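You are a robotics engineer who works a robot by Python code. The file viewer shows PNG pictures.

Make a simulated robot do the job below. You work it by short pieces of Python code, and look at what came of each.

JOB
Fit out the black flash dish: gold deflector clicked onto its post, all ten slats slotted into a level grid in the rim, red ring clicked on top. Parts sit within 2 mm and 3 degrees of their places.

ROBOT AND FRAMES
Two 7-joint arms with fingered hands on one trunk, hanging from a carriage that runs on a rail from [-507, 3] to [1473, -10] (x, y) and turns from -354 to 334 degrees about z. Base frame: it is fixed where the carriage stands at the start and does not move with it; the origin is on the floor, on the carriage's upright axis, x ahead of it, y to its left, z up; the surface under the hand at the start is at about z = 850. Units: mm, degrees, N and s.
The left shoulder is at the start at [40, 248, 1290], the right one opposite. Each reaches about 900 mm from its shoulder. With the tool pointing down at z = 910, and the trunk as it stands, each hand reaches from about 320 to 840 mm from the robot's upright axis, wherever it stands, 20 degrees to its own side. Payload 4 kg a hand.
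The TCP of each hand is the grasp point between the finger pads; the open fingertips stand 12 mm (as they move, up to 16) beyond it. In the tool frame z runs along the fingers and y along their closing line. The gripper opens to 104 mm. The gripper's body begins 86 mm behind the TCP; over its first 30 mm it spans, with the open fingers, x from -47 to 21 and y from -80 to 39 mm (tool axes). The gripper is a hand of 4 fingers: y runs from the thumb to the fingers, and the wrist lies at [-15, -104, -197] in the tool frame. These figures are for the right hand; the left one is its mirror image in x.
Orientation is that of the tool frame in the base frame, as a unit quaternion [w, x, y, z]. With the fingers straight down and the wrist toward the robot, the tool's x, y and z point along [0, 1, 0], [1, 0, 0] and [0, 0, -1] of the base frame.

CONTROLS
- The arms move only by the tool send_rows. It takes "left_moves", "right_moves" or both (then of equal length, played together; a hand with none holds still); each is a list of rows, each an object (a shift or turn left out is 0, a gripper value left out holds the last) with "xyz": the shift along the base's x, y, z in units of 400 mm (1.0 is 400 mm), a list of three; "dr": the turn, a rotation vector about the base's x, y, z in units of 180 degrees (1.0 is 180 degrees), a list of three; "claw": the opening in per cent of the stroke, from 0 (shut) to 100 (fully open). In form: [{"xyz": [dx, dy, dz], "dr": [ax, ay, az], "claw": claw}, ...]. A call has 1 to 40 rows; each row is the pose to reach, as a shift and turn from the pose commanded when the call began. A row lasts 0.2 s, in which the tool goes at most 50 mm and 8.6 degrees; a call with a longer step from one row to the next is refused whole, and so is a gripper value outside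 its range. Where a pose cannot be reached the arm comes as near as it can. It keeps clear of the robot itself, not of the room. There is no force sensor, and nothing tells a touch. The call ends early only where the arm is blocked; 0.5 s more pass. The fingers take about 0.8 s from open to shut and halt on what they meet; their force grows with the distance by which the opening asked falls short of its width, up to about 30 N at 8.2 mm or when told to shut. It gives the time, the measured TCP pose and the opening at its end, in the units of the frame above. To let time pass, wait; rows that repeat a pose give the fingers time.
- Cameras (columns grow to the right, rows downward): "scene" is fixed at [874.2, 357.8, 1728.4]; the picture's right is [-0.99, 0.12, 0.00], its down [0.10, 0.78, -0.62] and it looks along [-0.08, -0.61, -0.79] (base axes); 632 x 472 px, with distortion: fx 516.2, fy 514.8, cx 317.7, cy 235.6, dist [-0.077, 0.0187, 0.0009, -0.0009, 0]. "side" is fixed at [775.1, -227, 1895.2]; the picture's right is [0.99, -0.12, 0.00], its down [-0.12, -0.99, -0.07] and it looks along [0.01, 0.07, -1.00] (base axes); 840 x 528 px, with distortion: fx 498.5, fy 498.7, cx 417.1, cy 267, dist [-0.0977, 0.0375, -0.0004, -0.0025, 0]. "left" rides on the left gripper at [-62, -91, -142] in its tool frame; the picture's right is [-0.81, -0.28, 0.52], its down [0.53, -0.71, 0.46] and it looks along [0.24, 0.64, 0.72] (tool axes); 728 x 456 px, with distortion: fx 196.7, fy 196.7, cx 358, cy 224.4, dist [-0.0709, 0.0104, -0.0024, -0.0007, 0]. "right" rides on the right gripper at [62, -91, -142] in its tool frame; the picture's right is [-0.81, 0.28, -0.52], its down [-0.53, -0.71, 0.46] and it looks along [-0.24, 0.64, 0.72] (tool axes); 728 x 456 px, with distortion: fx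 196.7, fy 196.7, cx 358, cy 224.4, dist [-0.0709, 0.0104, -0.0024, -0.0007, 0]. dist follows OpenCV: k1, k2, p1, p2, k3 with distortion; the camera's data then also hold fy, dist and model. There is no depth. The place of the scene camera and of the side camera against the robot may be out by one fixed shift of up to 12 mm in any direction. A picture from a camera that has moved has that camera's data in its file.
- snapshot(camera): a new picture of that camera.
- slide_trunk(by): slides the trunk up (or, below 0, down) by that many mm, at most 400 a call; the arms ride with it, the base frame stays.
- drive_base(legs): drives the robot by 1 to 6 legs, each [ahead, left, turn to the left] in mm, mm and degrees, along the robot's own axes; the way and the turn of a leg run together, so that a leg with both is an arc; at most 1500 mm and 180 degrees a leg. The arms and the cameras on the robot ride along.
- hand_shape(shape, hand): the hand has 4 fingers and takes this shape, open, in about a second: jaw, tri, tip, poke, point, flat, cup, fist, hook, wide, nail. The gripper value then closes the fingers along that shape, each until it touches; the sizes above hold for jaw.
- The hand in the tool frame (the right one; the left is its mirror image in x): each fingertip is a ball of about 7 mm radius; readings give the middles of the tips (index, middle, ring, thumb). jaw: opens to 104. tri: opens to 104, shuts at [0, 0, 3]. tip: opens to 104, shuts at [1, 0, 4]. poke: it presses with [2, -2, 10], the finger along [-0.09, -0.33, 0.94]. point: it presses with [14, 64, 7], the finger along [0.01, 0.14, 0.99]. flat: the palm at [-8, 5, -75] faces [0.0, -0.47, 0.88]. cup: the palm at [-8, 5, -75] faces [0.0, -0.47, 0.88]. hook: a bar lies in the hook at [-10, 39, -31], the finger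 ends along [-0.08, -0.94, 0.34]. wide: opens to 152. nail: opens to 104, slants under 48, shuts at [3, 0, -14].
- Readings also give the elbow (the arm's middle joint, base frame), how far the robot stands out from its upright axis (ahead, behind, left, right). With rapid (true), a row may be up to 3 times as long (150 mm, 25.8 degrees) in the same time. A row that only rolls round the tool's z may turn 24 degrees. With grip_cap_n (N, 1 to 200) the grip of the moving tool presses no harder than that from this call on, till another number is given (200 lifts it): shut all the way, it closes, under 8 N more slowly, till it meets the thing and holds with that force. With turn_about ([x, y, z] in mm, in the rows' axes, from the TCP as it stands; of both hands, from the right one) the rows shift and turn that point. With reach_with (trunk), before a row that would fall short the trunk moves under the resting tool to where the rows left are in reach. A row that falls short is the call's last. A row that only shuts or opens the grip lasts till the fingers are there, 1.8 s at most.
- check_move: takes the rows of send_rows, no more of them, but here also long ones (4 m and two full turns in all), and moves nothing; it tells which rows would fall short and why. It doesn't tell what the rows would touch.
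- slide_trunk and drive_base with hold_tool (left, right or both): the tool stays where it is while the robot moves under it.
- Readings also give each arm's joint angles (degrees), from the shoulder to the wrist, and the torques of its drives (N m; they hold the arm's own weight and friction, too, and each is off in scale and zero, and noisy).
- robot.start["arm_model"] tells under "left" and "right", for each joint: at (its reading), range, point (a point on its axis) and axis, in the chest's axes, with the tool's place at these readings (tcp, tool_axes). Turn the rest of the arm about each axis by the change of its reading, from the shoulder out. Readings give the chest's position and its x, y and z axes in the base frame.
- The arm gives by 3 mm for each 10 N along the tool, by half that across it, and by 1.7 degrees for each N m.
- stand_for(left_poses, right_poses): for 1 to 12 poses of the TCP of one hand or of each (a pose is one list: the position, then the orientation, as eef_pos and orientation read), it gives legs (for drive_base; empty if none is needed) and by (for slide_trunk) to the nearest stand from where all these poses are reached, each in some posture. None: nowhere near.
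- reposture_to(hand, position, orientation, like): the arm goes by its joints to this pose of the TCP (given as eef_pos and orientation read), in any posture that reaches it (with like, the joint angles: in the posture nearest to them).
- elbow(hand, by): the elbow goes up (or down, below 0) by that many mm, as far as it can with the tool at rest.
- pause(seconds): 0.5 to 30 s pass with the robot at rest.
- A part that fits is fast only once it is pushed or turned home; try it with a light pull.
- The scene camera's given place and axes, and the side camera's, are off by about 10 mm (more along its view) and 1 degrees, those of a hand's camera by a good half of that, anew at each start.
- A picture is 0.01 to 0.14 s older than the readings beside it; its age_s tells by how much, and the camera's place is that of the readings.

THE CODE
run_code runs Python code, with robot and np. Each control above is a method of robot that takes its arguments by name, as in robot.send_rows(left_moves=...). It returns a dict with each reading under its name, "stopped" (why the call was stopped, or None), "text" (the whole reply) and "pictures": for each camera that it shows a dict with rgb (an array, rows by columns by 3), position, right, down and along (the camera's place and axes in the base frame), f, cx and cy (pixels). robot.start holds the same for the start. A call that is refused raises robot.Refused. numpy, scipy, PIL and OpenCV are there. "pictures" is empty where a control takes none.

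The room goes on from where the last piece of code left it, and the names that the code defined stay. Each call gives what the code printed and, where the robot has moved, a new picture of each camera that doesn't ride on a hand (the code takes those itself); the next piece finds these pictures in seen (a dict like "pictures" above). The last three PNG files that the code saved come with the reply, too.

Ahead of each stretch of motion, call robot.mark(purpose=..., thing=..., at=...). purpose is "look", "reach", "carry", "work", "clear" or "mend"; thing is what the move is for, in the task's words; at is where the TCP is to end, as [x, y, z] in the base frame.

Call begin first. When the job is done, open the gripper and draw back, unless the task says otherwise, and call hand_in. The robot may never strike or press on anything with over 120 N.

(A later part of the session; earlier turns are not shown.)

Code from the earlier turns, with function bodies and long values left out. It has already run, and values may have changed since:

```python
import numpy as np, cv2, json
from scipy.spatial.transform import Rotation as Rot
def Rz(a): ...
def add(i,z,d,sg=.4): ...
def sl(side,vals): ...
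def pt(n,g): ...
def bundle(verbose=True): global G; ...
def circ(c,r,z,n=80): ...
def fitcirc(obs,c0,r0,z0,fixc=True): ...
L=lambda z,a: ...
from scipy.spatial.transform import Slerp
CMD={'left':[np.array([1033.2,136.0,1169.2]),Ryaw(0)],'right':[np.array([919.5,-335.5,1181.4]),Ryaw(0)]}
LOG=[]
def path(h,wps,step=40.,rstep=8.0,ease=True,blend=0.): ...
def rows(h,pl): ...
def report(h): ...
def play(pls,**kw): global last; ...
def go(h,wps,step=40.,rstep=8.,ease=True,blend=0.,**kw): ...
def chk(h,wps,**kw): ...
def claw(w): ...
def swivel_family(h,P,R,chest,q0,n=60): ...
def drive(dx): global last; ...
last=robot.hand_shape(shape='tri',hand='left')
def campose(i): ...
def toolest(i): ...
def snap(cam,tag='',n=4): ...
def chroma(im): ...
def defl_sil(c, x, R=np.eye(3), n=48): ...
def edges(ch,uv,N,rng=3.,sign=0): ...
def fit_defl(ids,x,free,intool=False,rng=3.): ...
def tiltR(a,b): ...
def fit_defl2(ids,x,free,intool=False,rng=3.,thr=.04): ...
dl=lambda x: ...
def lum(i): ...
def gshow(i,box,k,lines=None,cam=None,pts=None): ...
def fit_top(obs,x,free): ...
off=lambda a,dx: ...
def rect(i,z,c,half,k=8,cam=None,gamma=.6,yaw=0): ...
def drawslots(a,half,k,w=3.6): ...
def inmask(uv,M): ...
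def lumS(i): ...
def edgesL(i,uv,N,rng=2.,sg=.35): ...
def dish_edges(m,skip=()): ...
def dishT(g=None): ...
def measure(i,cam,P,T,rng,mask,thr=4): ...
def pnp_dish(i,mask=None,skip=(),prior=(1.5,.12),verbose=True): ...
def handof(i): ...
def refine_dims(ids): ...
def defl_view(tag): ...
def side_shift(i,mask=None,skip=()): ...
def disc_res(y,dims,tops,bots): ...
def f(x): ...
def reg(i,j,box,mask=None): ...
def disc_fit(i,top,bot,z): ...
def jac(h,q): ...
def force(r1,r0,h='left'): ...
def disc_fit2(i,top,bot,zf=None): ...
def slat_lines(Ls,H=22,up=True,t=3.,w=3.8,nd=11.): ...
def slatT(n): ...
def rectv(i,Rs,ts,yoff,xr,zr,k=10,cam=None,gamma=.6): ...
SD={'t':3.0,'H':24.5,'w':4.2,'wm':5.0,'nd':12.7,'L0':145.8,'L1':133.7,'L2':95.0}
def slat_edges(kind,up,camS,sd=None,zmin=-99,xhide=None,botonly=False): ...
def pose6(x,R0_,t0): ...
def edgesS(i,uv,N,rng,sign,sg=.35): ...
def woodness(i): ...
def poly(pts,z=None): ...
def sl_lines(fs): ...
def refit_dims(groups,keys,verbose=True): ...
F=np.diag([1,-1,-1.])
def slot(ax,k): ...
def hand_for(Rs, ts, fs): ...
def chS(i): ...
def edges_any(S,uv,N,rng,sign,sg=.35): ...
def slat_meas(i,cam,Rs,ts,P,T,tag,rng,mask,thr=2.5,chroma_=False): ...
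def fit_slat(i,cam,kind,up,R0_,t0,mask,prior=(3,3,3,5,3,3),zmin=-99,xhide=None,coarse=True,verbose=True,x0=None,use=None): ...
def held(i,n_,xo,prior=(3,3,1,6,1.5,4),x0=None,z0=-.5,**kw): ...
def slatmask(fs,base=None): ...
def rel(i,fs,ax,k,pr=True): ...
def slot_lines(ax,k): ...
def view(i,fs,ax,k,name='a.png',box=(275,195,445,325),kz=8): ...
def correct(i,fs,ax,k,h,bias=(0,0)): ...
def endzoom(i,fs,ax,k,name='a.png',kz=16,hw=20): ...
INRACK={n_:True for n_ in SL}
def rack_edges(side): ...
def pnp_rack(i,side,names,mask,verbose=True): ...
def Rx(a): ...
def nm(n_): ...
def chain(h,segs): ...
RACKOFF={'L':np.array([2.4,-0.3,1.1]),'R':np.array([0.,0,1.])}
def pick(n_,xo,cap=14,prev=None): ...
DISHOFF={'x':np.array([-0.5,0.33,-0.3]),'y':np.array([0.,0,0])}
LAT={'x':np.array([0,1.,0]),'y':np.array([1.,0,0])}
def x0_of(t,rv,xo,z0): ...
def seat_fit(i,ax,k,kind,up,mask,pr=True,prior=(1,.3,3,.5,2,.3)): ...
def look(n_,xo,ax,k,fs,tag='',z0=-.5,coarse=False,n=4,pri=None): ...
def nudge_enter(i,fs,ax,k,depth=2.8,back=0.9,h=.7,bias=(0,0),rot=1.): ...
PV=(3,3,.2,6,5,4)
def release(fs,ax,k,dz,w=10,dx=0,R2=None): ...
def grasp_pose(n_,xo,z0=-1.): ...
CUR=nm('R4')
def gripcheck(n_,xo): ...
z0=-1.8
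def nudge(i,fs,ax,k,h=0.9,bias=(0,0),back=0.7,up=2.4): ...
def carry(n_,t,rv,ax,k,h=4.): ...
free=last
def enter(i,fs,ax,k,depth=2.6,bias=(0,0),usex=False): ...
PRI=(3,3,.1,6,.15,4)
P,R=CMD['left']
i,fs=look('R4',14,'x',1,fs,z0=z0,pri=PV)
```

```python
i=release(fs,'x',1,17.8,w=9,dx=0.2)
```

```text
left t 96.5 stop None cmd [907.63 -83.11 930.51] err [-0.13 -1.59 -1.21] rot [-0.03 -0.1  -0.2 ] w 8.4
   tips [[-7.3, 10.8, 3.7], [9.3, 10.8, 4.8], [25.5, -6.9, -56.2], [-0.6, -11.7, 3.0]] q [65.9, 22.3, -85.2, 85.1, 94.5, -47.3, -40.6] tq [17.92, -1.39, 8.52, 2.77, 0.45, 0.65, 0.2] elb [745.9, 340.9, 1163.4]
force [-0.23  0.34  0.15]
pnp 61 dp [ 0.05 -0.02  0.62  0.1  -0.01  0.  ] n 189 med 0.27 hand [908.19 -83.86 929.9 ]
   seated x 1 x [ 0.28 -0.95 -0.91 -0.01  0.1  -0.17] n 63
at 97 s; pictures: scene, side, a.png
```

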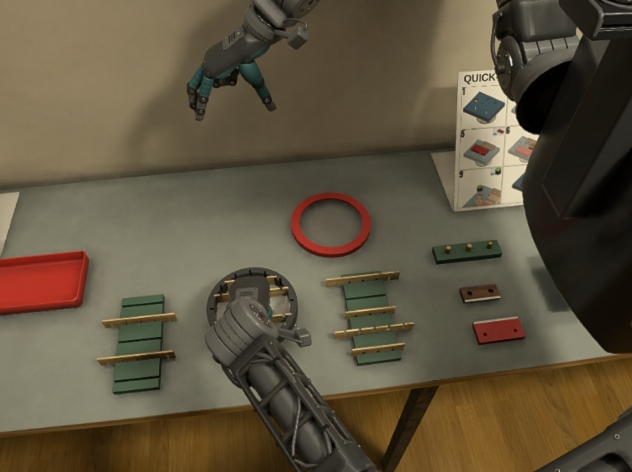

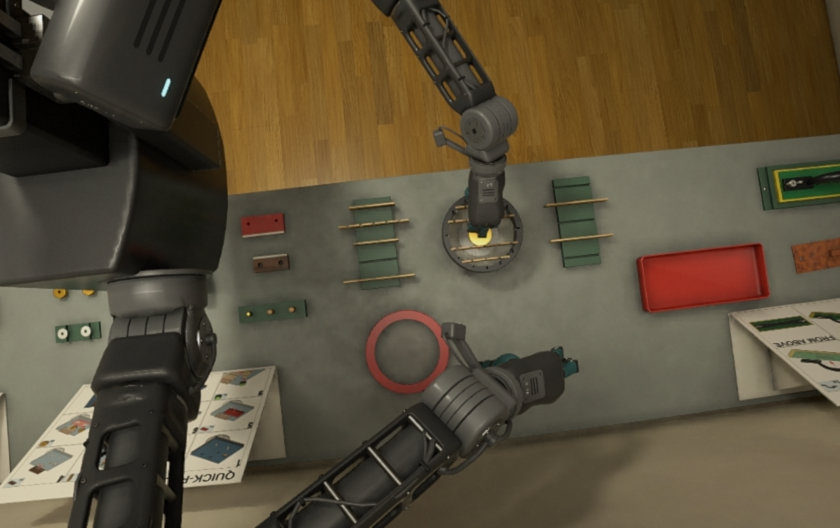

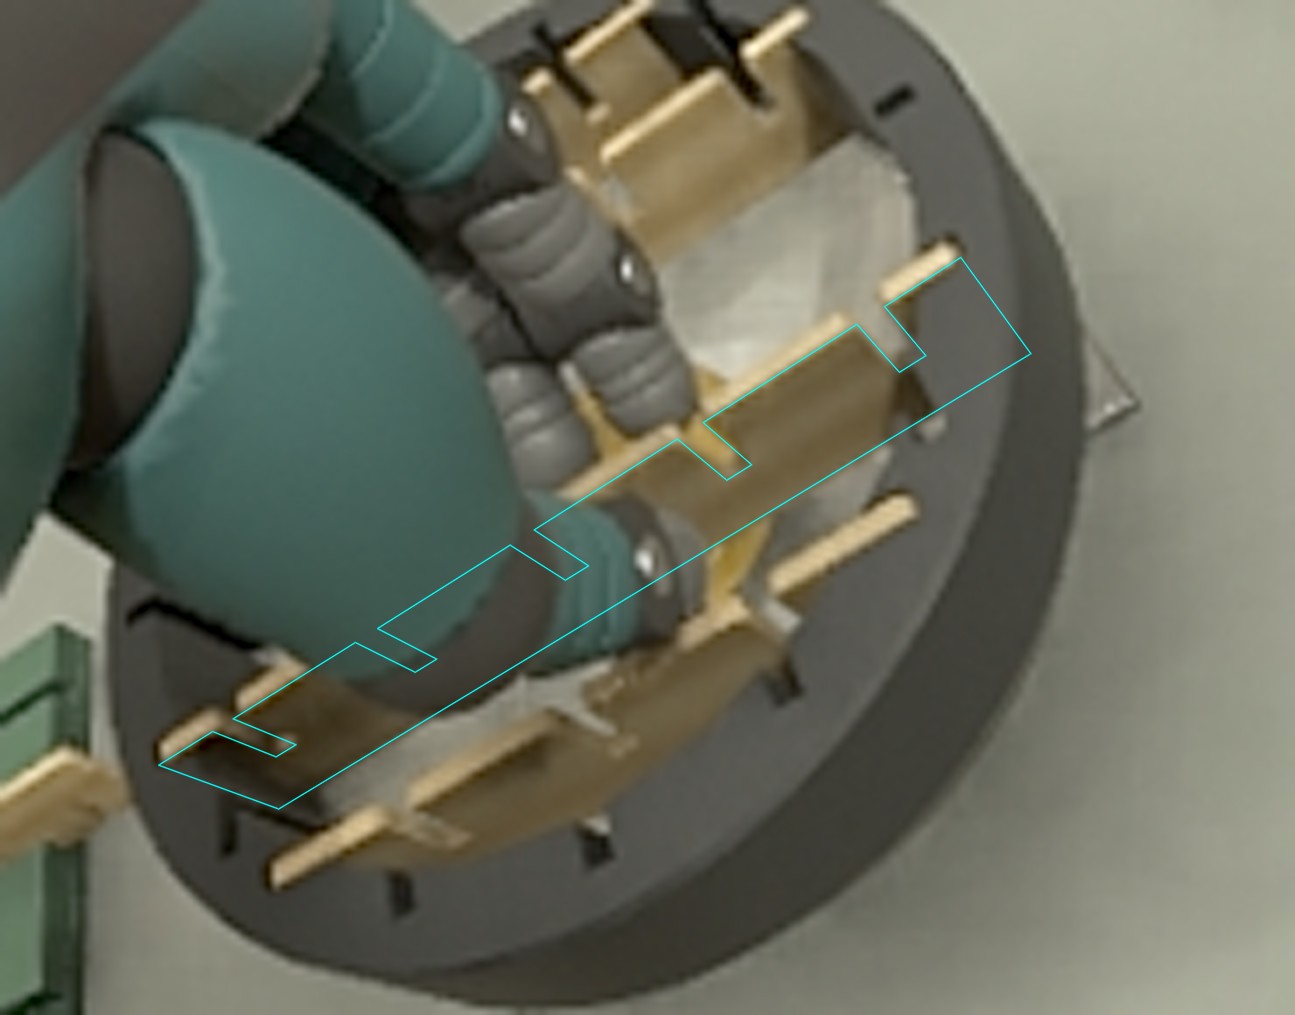

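```python
RACKOFF['R']=np.array([-1.0,0.2,0.9]);CUR=nm('R2')
pick('R2',13.5);i,fw,t,rv=gripcheck('R2',13.5)
```

```text
left t 100.4 stop None cmd [693.49 -61.33 879.81] err [ 2.31 -0.27 -2.61] rot [ 0.08 -0.16  0.01] w 0.0
   tips [[-7.9, 6.0, 3.9], [9.1, 5.8, 4.4], [25.9, -7.3, -57.0], [-0.1, -7.0, 3.1]] q [54.8, 36.6, -96.5, 121.3, 54.1, -37.7, -4.6] tq [11.37, -0.33, 6.65, 4.54, 0.14, 0.95, 0.17] elb [683.1, 413.6, 1122.6]
neighbours [('R1', array([-1.12, -0.01,  0.92]), 143)]
slat [-1.57  0.64  1.08 -1.48  0.12  1.07] sd [0.12 0.29 0.32 0.29 0.2  0.17] n/med {0: (34, 0.16), 1: (39, 0.08), 2: (30, 0.16), 3: (18, 0.19), 4: (6, 0.79), 5: (8, 0.51)}
in tool [11.91  0.01 -2.15] [6.43 0.15 2.52]
at 100 s; pictures: scene, side, a.png
```

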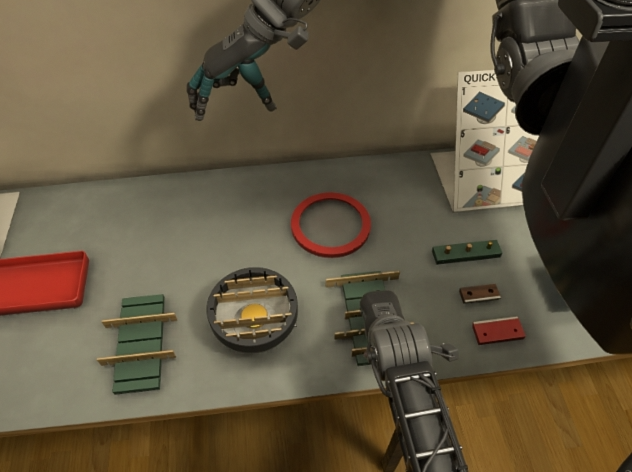

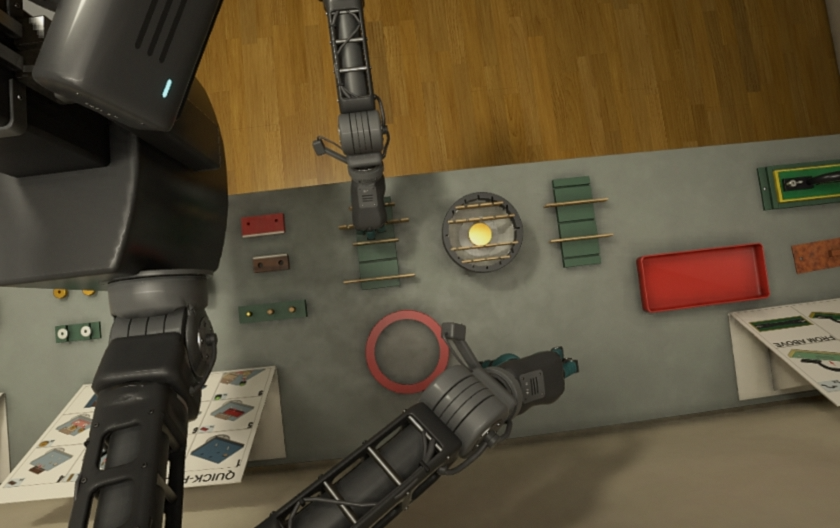

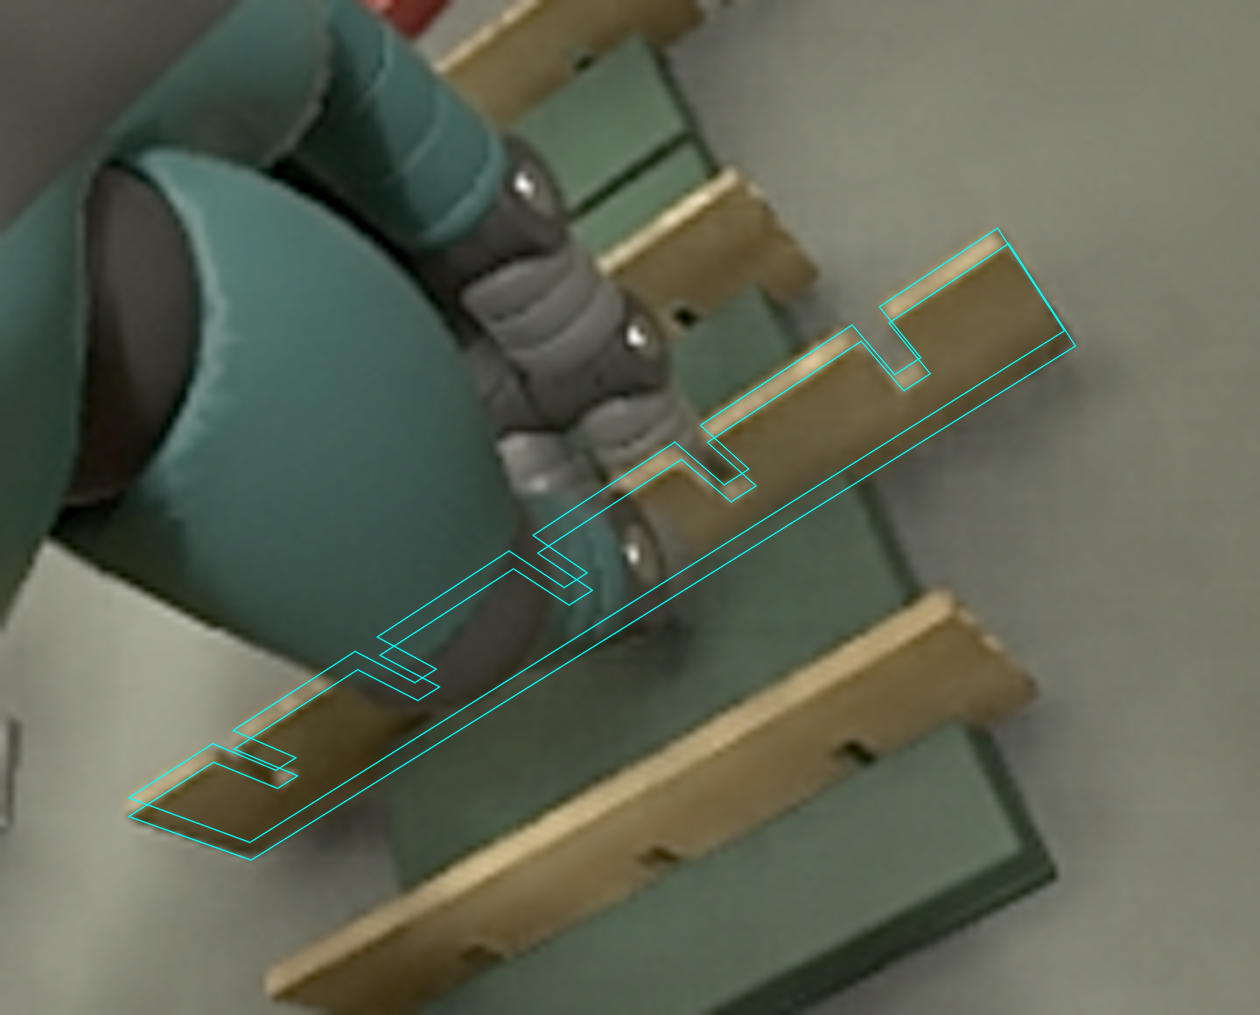

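```python
DISHOFF['x']=np.array([0.5,-0.4,-0.5]);z0=-2.05;CUR=nm('R2')
carry('R2',t,rv,'x',0)
i,fs=look('R2',12,'x',0,dict(x=x0_of(t,rv,12,z0)),z0=z0,coarse=True)
view(i,fs,'x',0)
```

```text
left t 103.8 stop None cmd [ 909.22 -110.21  957.41] err [ 1.68 -1.29 -2.21] rot [0.24 0.13 0.13] w 0.0
   tips [[-7.9, 6.0, 3.9], [9.1, 5.8, 4.4], [25.1, -3.9, -65.9], [-0.1, -7.0, 3.1]] q [67.7, 18.3, -83.4, 83.2, 93.9, -49.9, -38.0] tq [18.03, -2.5, 8.5, 2.48, 0.39, 0.75, 0.19] elb [755.6, 317.7, 1172.7]
slat [-0.24 -0.37  0.12  7.13 -0.04  3.56] sd [0.09 0.12 0.16 0.2  0.12 0.09] n/med {0: (37, 0.26), 1: (39, 0.12), 2: (75, 0.09), 3: (18, 0.18), 4: (6, 0.12), 5: (8, 0.42)}
   in tool: top centre [11.76  0.07 -2.17] rot(slat axes) [ 7.13 -0.04  3.56]
pnp 63 dp [-0.95  1.87  0.45 -0.28 -0.32 -0.3 ] n 175 med 0.16 hand [ 910.5  -110.44  956.85]
   vs slot: bottom ends [[0.78, -1.06, 3.54], [0.75, 1.77, 4.45]] rot [ 0.51 -0.35  1.11] hand-cmd [ 1.28 -0.24 -0.57]
at 104 s; pictures: scene, side, a.png
```

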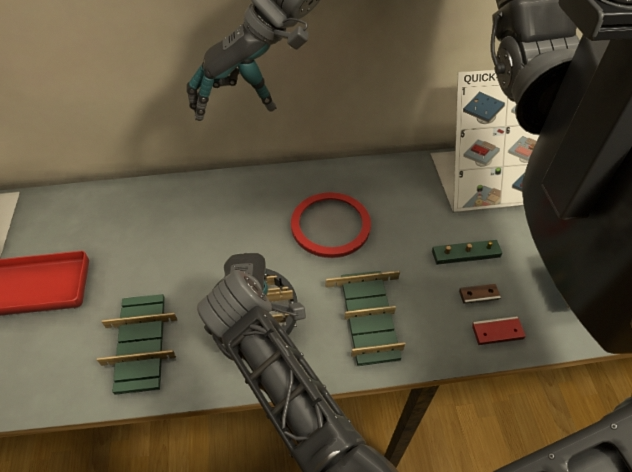

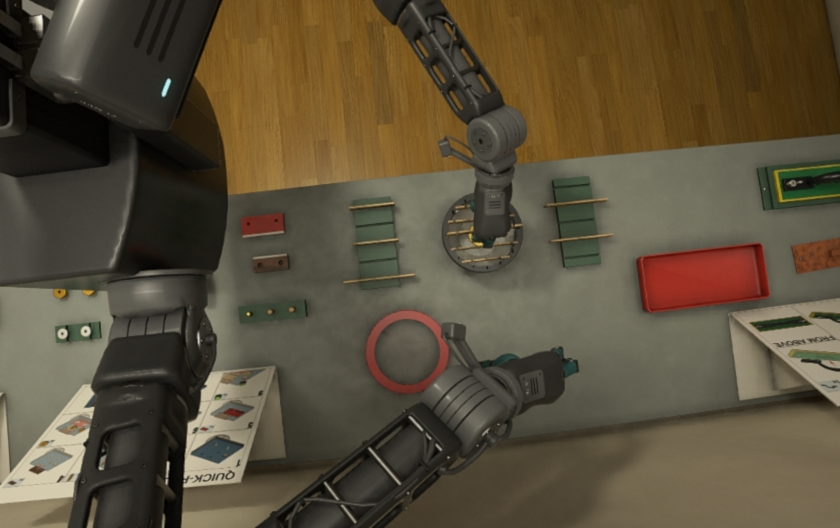

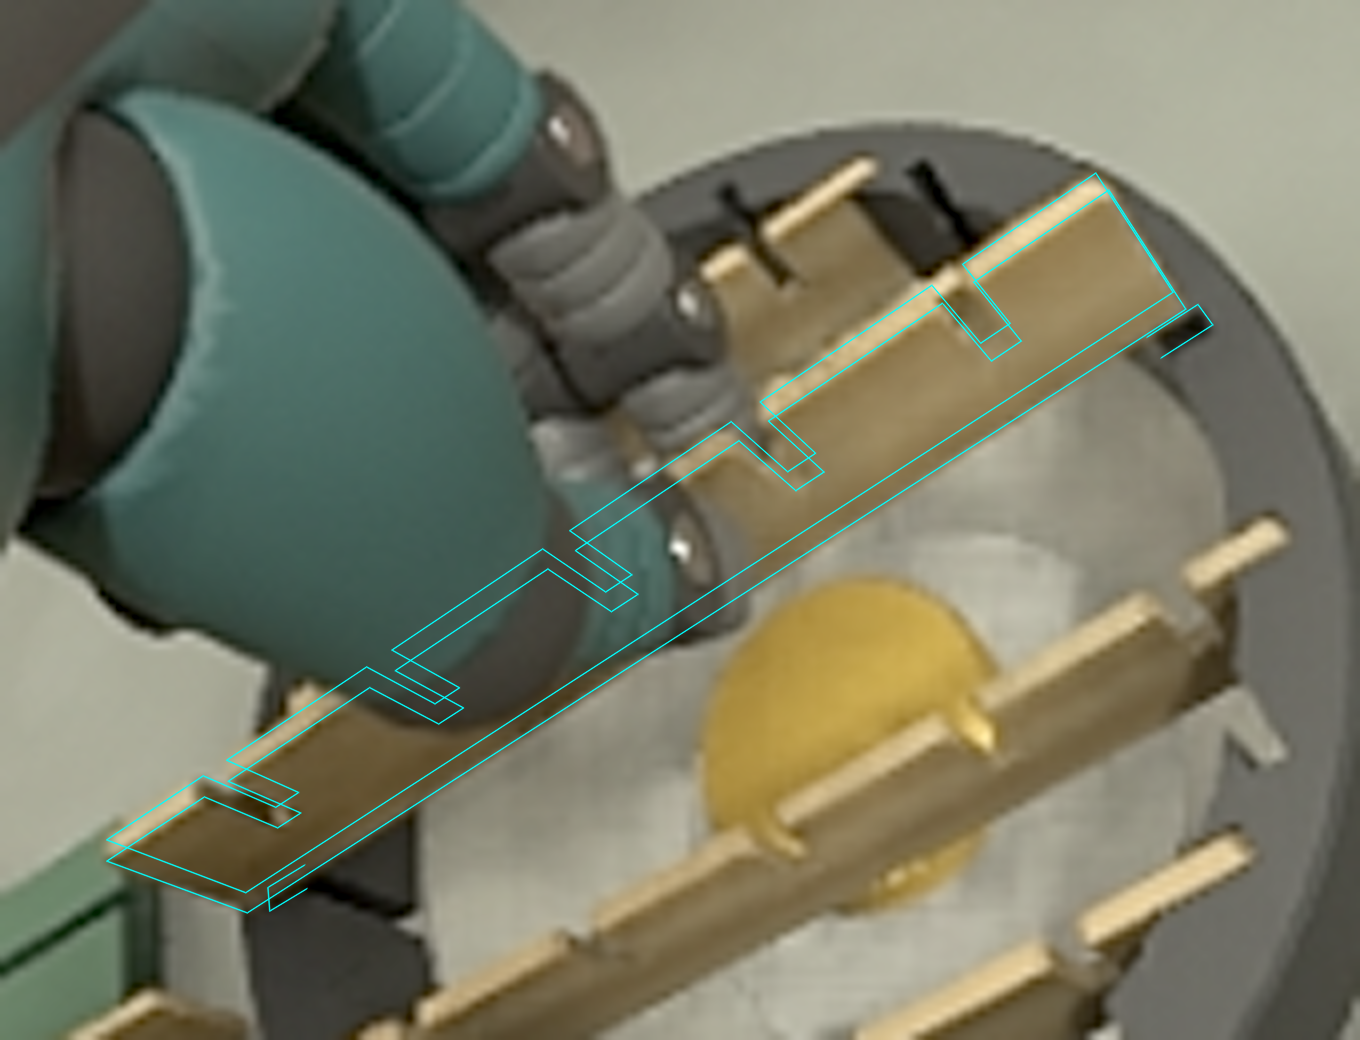

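```python
nudge(i,fs,'x',0,h=1)
i,fs=look('R2',12,'x',0,fs,z0=z0)
view(i,fs,'x',0)
```

```text
nudge [-0.62  0.08 -2.93] [-0.51  0.36 -1.11]
left t 104.9 stop None cmd [ 908.6  -110.13  954.49] err [ 1.2  -1.87 -0.89] rot [-0.04 -0.06 -0.14] w 0.0
   tips [[-7.9, 6.0, 3.9], [8.5, 5.3, 4.3], [25.1, -3.9, -65.9], [-0.1, -7.0, 3.1]] q [66.8, 18.1, -82.8, 82.5, 95.3, -50.3, -41.0] tq [17.81, -2.42, 8.4, 2.49, 0.48, 0.7, 0.14] elb [753.3, 315.8, 1167.2]
slat [-0.13 -0.22  0.16  6.66 -0.16  3.35] sd [0.12 0.15 0.21 0.2  0.17 0.12] n/med {0: (37, 0.24), 1: (39, 0.09), 2: (75, 0.1), 3: (18, 0.27), 4: (6, 0.15), 5: (8, 0.53)}
   in tool: top centre [11.87 -0.08 -2.21] rot(slat axes) [ 6.66 -0.16  3.35]
pnp 64 dp [-0.25  2.41  0.35 -0.33 -0.31 -0.22] n 175 med 0.16 hand [ 909.37 -110.59  953.49]
   vs slot: bottom ends [[-0.24, 0.31, 0.18], [-0.25, -1.15, 1.12]] rot [-0.64 -0.37 -0.57] hand-cmd [ 0.77 -0.46 -1.  ]
at 105 s; pictures: scene, side, a.png
```

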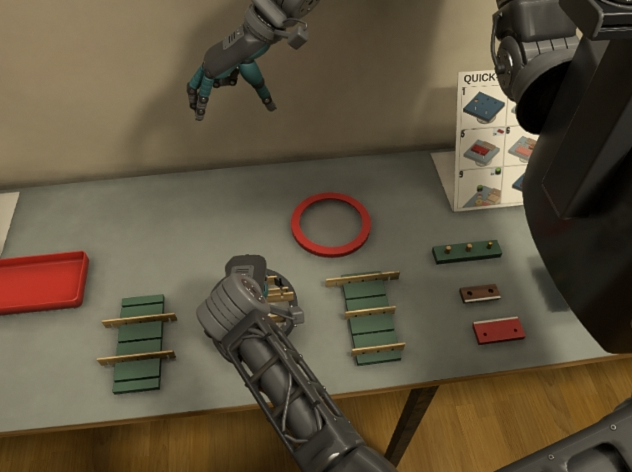

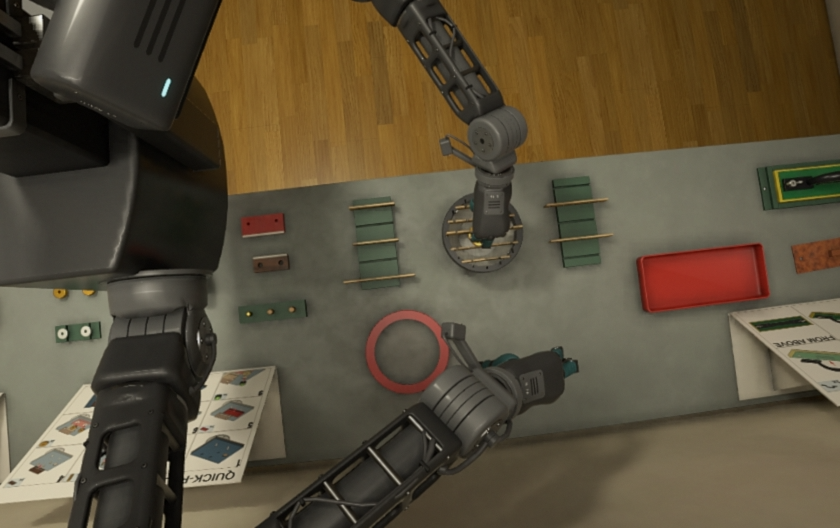

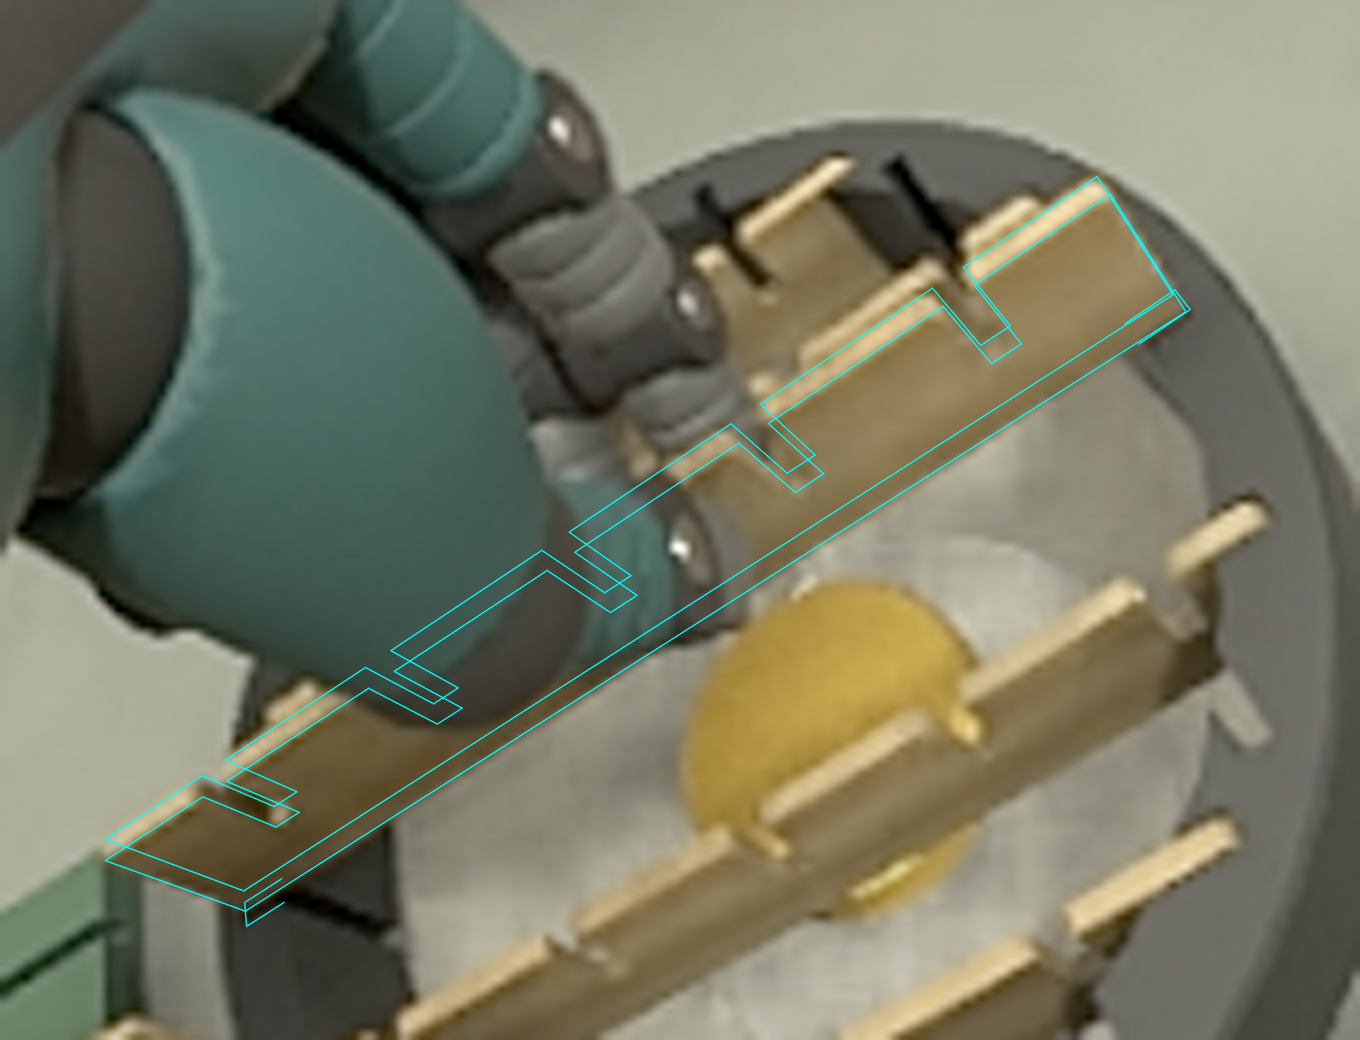

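```python
def enter(i,fs,ax,k,depth=2.6,bias=(0,0),usex=False,g=1.):
    Rr,tr=rel(i,fs,ax,k,False);Rs,ts=slot(ax,k);b=Rr@[0,0,-SD['H']]+tr;P,R=CMD['left'];yaw=np.degrees(Rot.from_matrix(Rr).as_rotvec())[2]*g
    robot.mark(purpose='work',thing=CUR,at=[float(v) for v in P-[0,0,b[2]+20]])
    Ph,Rh=handof(i);ctr=Rs@b+ts;Rq=Rz(-yaw);P1=P+(Rq@(Ph-ctr)+ctr-Ph)+Rs@[(bias[0]-b[0])*usex,bias[1]-b[1],0];R1=Rq@R;h=b[2];print('enter shift',P1-P,'yaw',-yaw)
    pl=[(P1+[0,0,max(0,.7-h)],R1,None)]+[(P1-[0,0,(h+depth)*f_],R1,None) for f_ in(.15,.45,.75,1)]
    play({'left':pl});print('force',force(last,free))
free=last
enter(i,fs,'x',0,g=0.65)
i,fs=look('R2',12,'x',0,fs,z0=z0,pri=PV)
view(i,fs,'x',0)
```

```text
enter shift [-0.    0.34  0.  ] yaw 0.3716731433222395
left t 106.2 stop None cmd [ 908.6  -109.78  951.24] err [ 1.5  -1.82 -1.64] rot [-0.05 -0.14 -0.05] w 0.0
   tips [[-7.9, 6.0, 3.9], [9.4, 5.4, 4.0], [25.1, -3.9, -65.9], [-0.1, -7.0, 3.1]] q [66.5, 18.3, -82.8, 82.5, 94.8, -49.9, -40.7] tq [17.65, -2.47, 8.71, 2.64, 0.48, 0.63, 0.15] elb [754.6, 319.6, 1166.4]
force [-0.25  0.3   0.33]
slat [-0.07 -0.14  0.08  6.29  1.87  3.14] sd [0.1  0.15 0.2  0.2  0.2  0.15] n/med {0: (37, 0.11), 1: (39, 0.07), 2: (75, 0.1), 3: (17, 0.14), 4: (6, 0.16), 5: (8, 0.27)}
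   in tool: top centre [11.93 -0.16 -2.13] rot(slat axes) [6.29 1.87 3.14]
pnp 65 dp [ 0.76  1.24 -0.59 -0.21 -0.29 -0.24] n 176 med 0.15 hand [ 909.93 -109.73  950.33]
   vs slot: bottom ends [[-0.51, 0.99, -0.34], [-0.58, 0.01, -4.89]] rot [-0.93  1.79 -0.37] hand-cmd [ 1.33  0.05 -0.91]
at 106 s; pictures: scene, side, a.png
```

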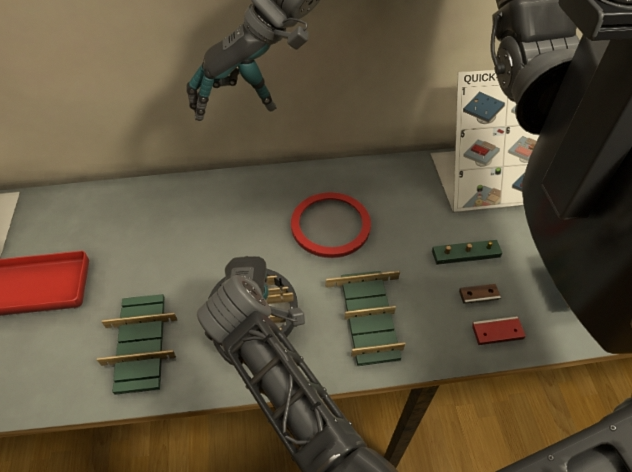

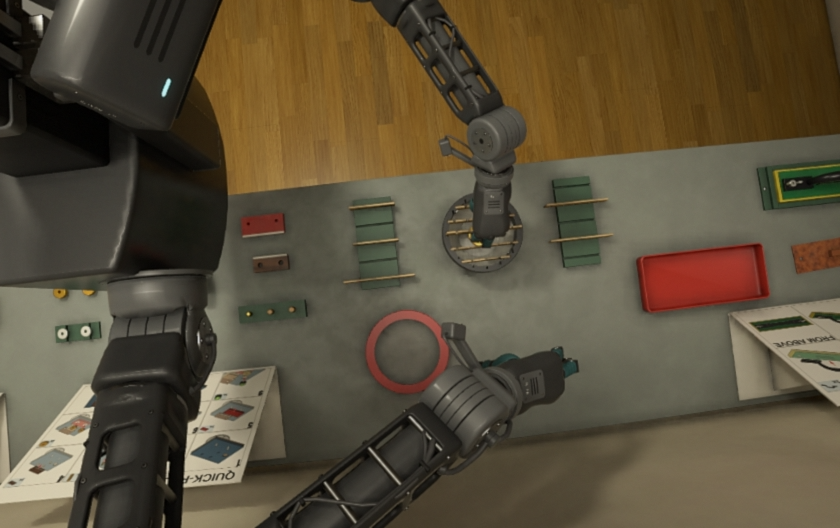

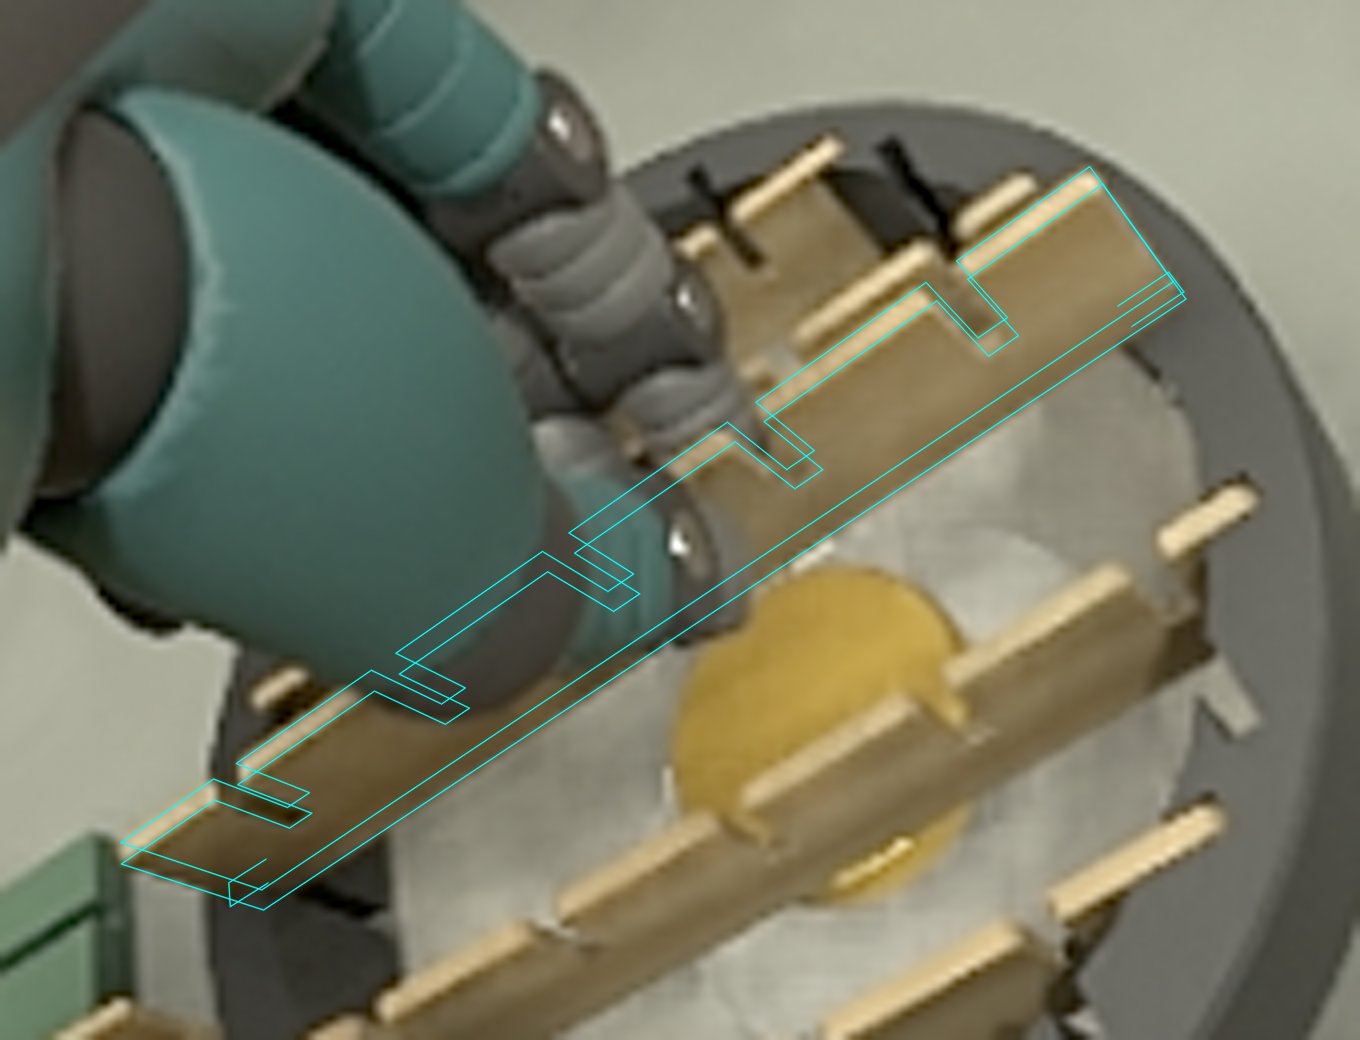

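```python
P,R=CMD['left']
R1=Rz(0.35)@R
play({'left':[(P+[.2,-.2,0],Rz(.2)@R,None),(P+[.35,-.4,0],R1,None)]});print(force(last,free))
i,fs=look('R2',12,'x',0,fs,z0=z0,pri=PV)
view(i,fs,'x',0)
```

```text
left t 106.9 stop None cmd [ 908.95 -110.18  951.24] err [ 1.25 -0.62 -0.24] rot [-0.05 -0.14 -0.4 ] w 0.0
   tips [[-7.9, 6.0, 3.9], [9.4, 5.4, 4.0], [25.1, -3.9, -65.9], [-0.1, -7.0, 3.1]] q [66.6, 18.3, -82.8, 82.6, 94.8, -50.0, -40.6] tq [18.36, -1.49, 8.66, 3.12, 0.39, 0.62, 0.2] elb [754.6, 319.6, 1166.4]
[-0.27  1.45  1.44]
slat [-0.09 -0.21  0.15  6.63  0.84  3.18] sd [0.1  0.17 0.23 0.2  0.22 0.16] n/med {0: (37, 0.13), 1: (39, 0.07), 2: (75, 0.09), 3: (18, 0.2), 4: (6, 0.16), 5: (8, 0.17)}
   in tool: top centre [11.91 -0.09 -2.2 ] rot(slat axes) [6.63 0.84 3.18]
pnp 66 dp [-0.11  1.65 -0.73 -0.27 -0.21 -0.2 ] n 177 med 0.15 hand [ 909.84 -109.86  951.33]
   vs slot: bottom ends [[-0.2, 0.78, -0.62], [-0.21, 0.1, -2.47]] rot [-0.6   0.73 -0.26] hand-cmd [0.89 0.32 0.09]
at 107 s; pictures: scene, side, a.png
```

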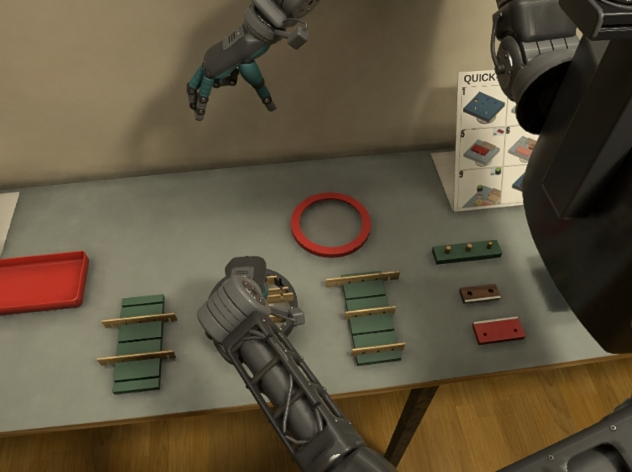

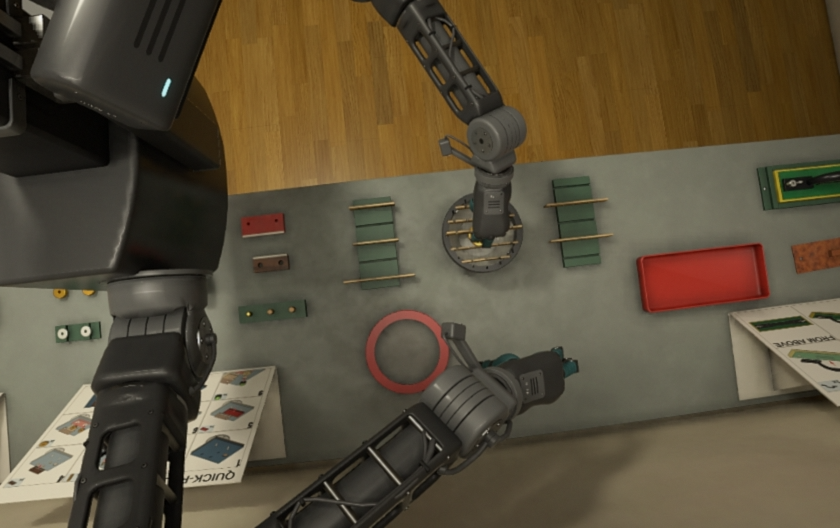

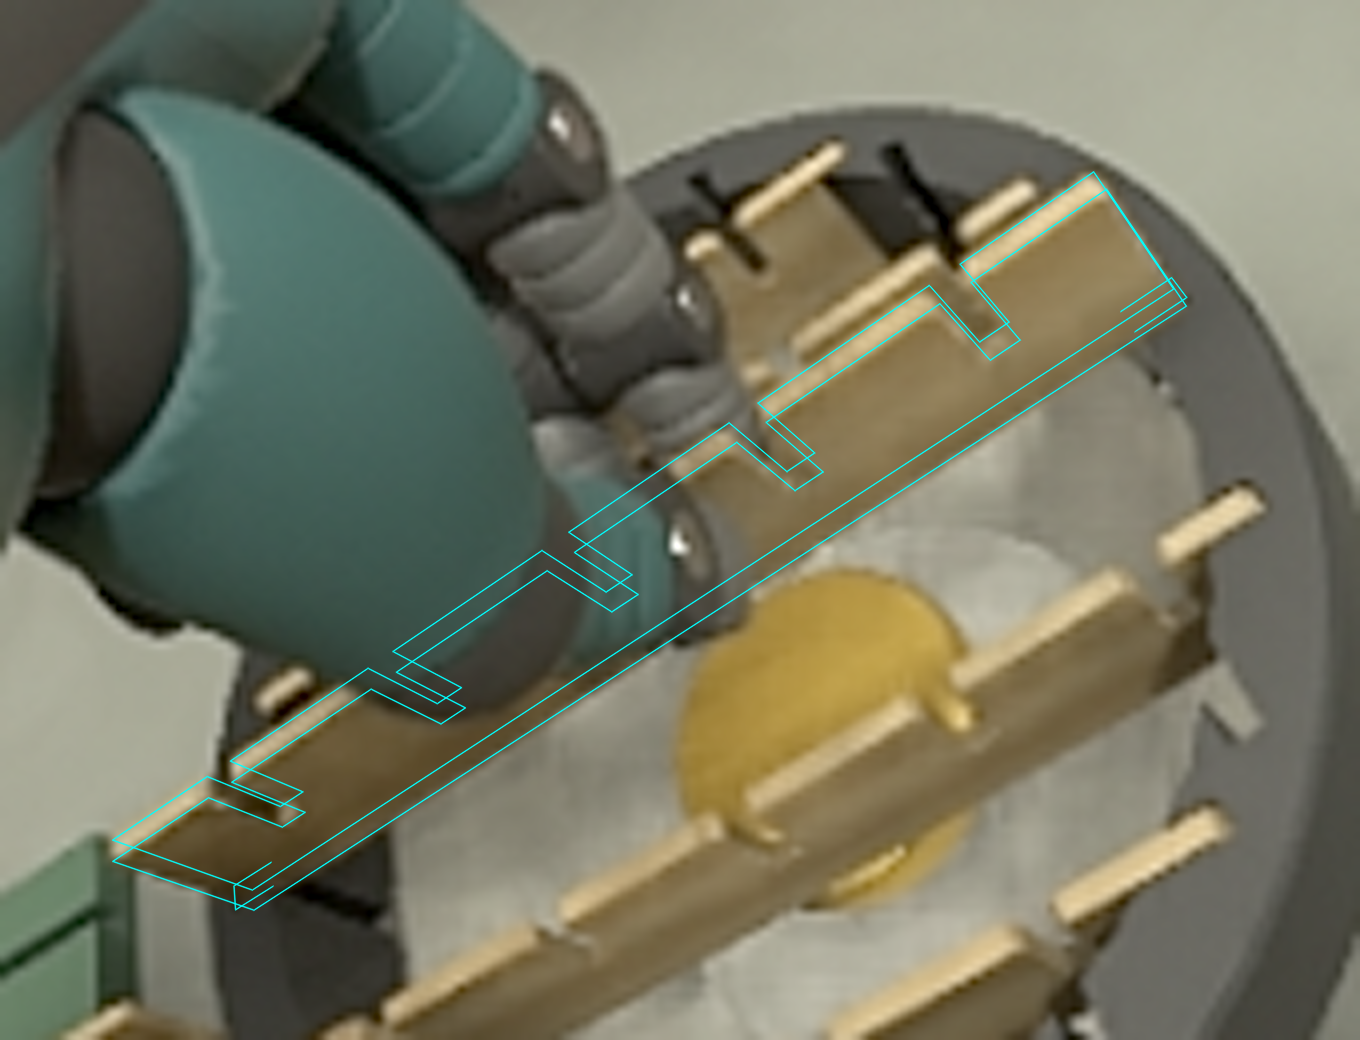

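```python
P,R=CMD['left']
R1=Rz(0.2)@R
play({'left':[(P+[0,-.3,-.2],Rz(.1)@R,None),(P+[0,-.55,-.7],R1,None)]});print(force(last,free))
i,fs=look('R2',12,'x',0,fs,z0=z0,pri=PV)
view(i,fs,'x',0)
```

```text
left t 107.5 stop None cmd [ 908.95 -110.73  950.54] err [ 1.65 -0.87 -1.14] rot [-0.05 -0.34 -0.02] w 0.0
   tips [[-7.9, 6.0, 3.9], [9.4, 5.4, 4.0], [25.1, -3.9, -65.9], [-0.1, -7.0, 3.1]] q [66.5, 18.3, -83.0, 82.7, 94.3, -49.5, -39.8] tq [17.75, -2.24, 8.47, 3.16, 0.38, 0.76, 0.24] elb [754.6, 319.6, 1166.4]
[-0.17 -0.11  0.25]
slat [-0.06 -0.31  0.09  6.82  0.75  3.17] sd [0.1  0.15 0.2  0.2  0.2  0.15] n/med {0: (37, 0.11), 1: (39, 0.07), 2: (74, 0.11), 3: (17, 0.16), 4: (6, 0.21), 5: (8, 0.18)}
   in tool: top centre [11.94  0.01 -2.14] rot(slat axes) [6.82 0.75 3.17]
pnp 67 dp [-0.28  1.29  0.2  -0.2  -0.28 -0.25] n 177 med 0.15 hand [ 910.01 -110.65  950.32]
   vs slot: bottom ends [[0.08, -0.58, -1.92], [0.08, -0.01, -3.24]] rot [-0.47  0.52  0.23] hand-cmd [ 1.06  0.08 -0.22]
at 107 s; pictures: scene, side, a.png
```

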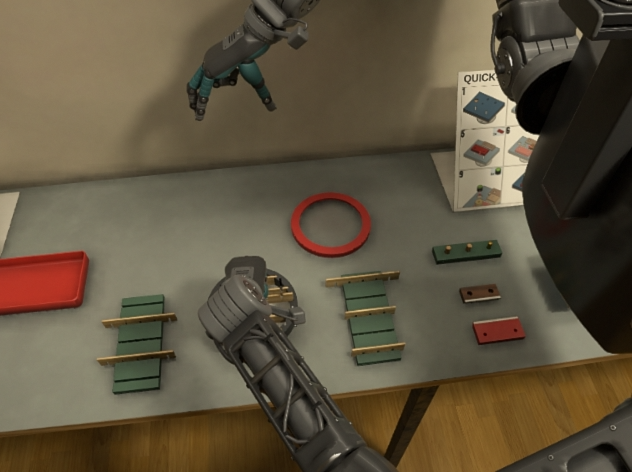

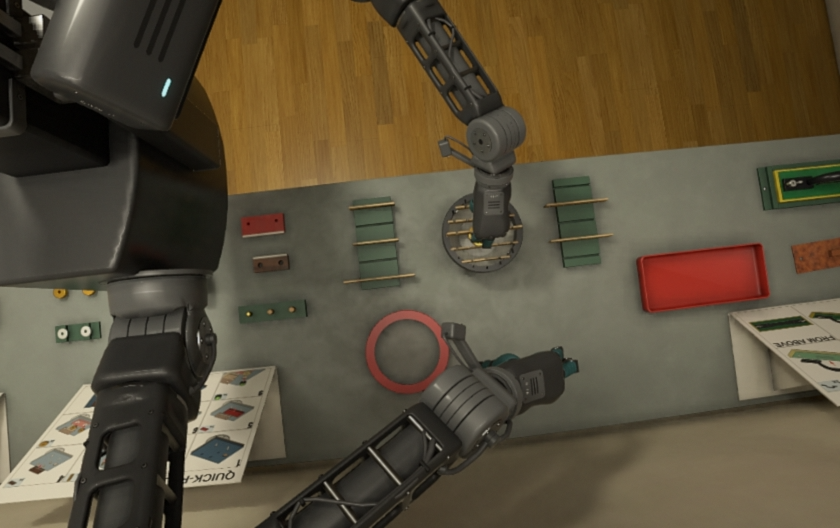

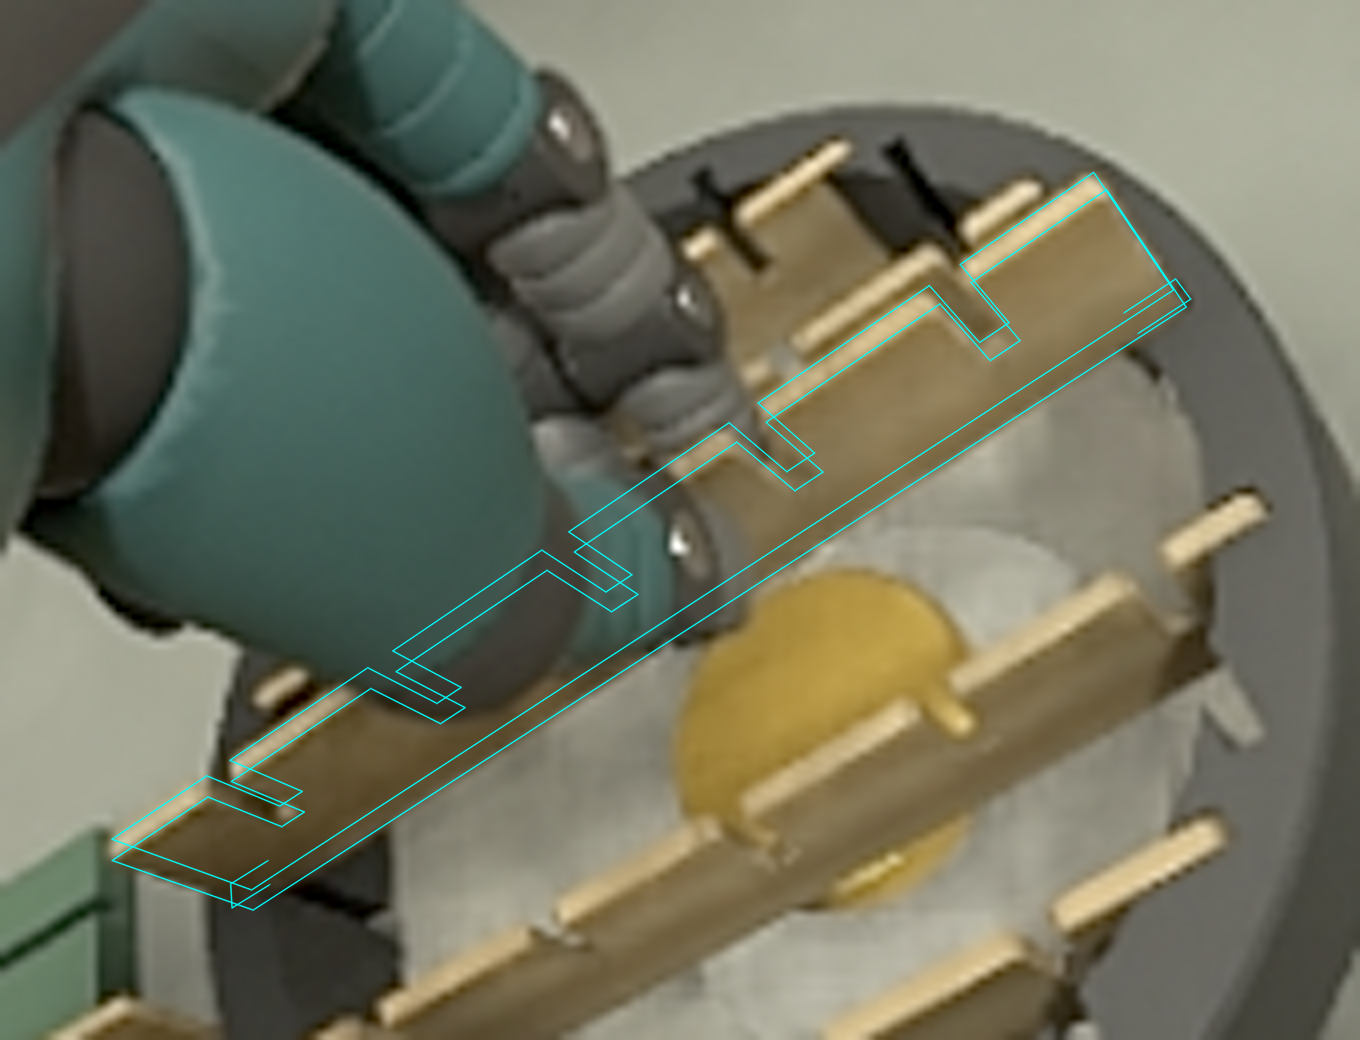

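```python
print([np.round(l[1],1).tolist() for l in LOG[-22:]])
P,R=CMD['left']
play({'left':[(P+[0,0.05,-1.5],R,None),(P+[0,.1,-4.5],R,None)]});print(force(last,free))
i,fs=look('R2',12,'x',0,fs,z0=z0,pri=PV)
view(i,fs,'x',0)
```

```text
[[908.4, -54.7, 948.1], [908.4, -54.7, 945.1], [1125.3, -26.5, 880.1], [909.8, -137.0, 957.2], [909.5, -136.5, 954.5], [910.1, -137.3, 950.2], [908.7, -137.0, 950.4], [909.1, -137.0, 943.4], [909.2, -137.0, 930.4], [909.2, -137.0, 968.4], [692.9, -137.2, 879.5], [908.7, -83.0, 958.0], [907.3, -83.6, 954.6], [907.3, -83.1, 951.3], [907.4, -83.1, 948.3], [907.6, -83.1, 930.5], [693.5, -61.3, 879.8], [909.2, -110.2, 957.4], [908.6, -110.1, 954.5], [908.6, -109.8, 951.2], [908.9, -110.2, 951.2], [908.9, -110.7, 950.5]]
left t 108.1 stop None cmd [ 908.95 -110.63  946.04] err [ 2.65 -0.27 -1.14] rot [-0.05 -0.22 -0.02] w 0.0
   tips [[-7.9, 6.0, 3.9], [9.4, 5.4, 4.0], [25.1, -3.9, -65.9], [-0.1, -7.0, 3.1]] q [66.1, 18.1, -83.0, 82.3, 94.2, -49.3, -40.2] tq [17.87, -2.4, 8.38, 2.75, 0.38, 0.76, 0.16] elb [753.1, 314.6, 1161.8]
[ 0.19 -0.23 -0.1 ]
slat [ 0.03 -0.29  0.07  6.66  0.8   3.08] sd [0.1  0.15 0.2  0.2  0.21 0.15] n/med {0: (37, 0.15), 1: (39, 0.09), 2: (73, 0.09), 3: (18, 0.24), 4: (6, 0.18), 5: (8, 0.22)}
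   in tool: top centre [12.03 -0.01 -2.12] rot(slat axes) [6.66 0.8  3.08]
pnp 68 dp [ 0.36  1.3  -0.39 -0.22 -0.24 -0.32] n 182 med 0.16 hand [ 909.81 -110.67  945.66]
   vs slot: bottom ends [[-0.09, -0.5, -6.41], [-0.1, -0.19, -8.14]] rot [-0.58  0.68  0.13] hand-cmd [ 0.86 -0.03 -0.38]
at 108 s; pictures: scene, side, a.png
```

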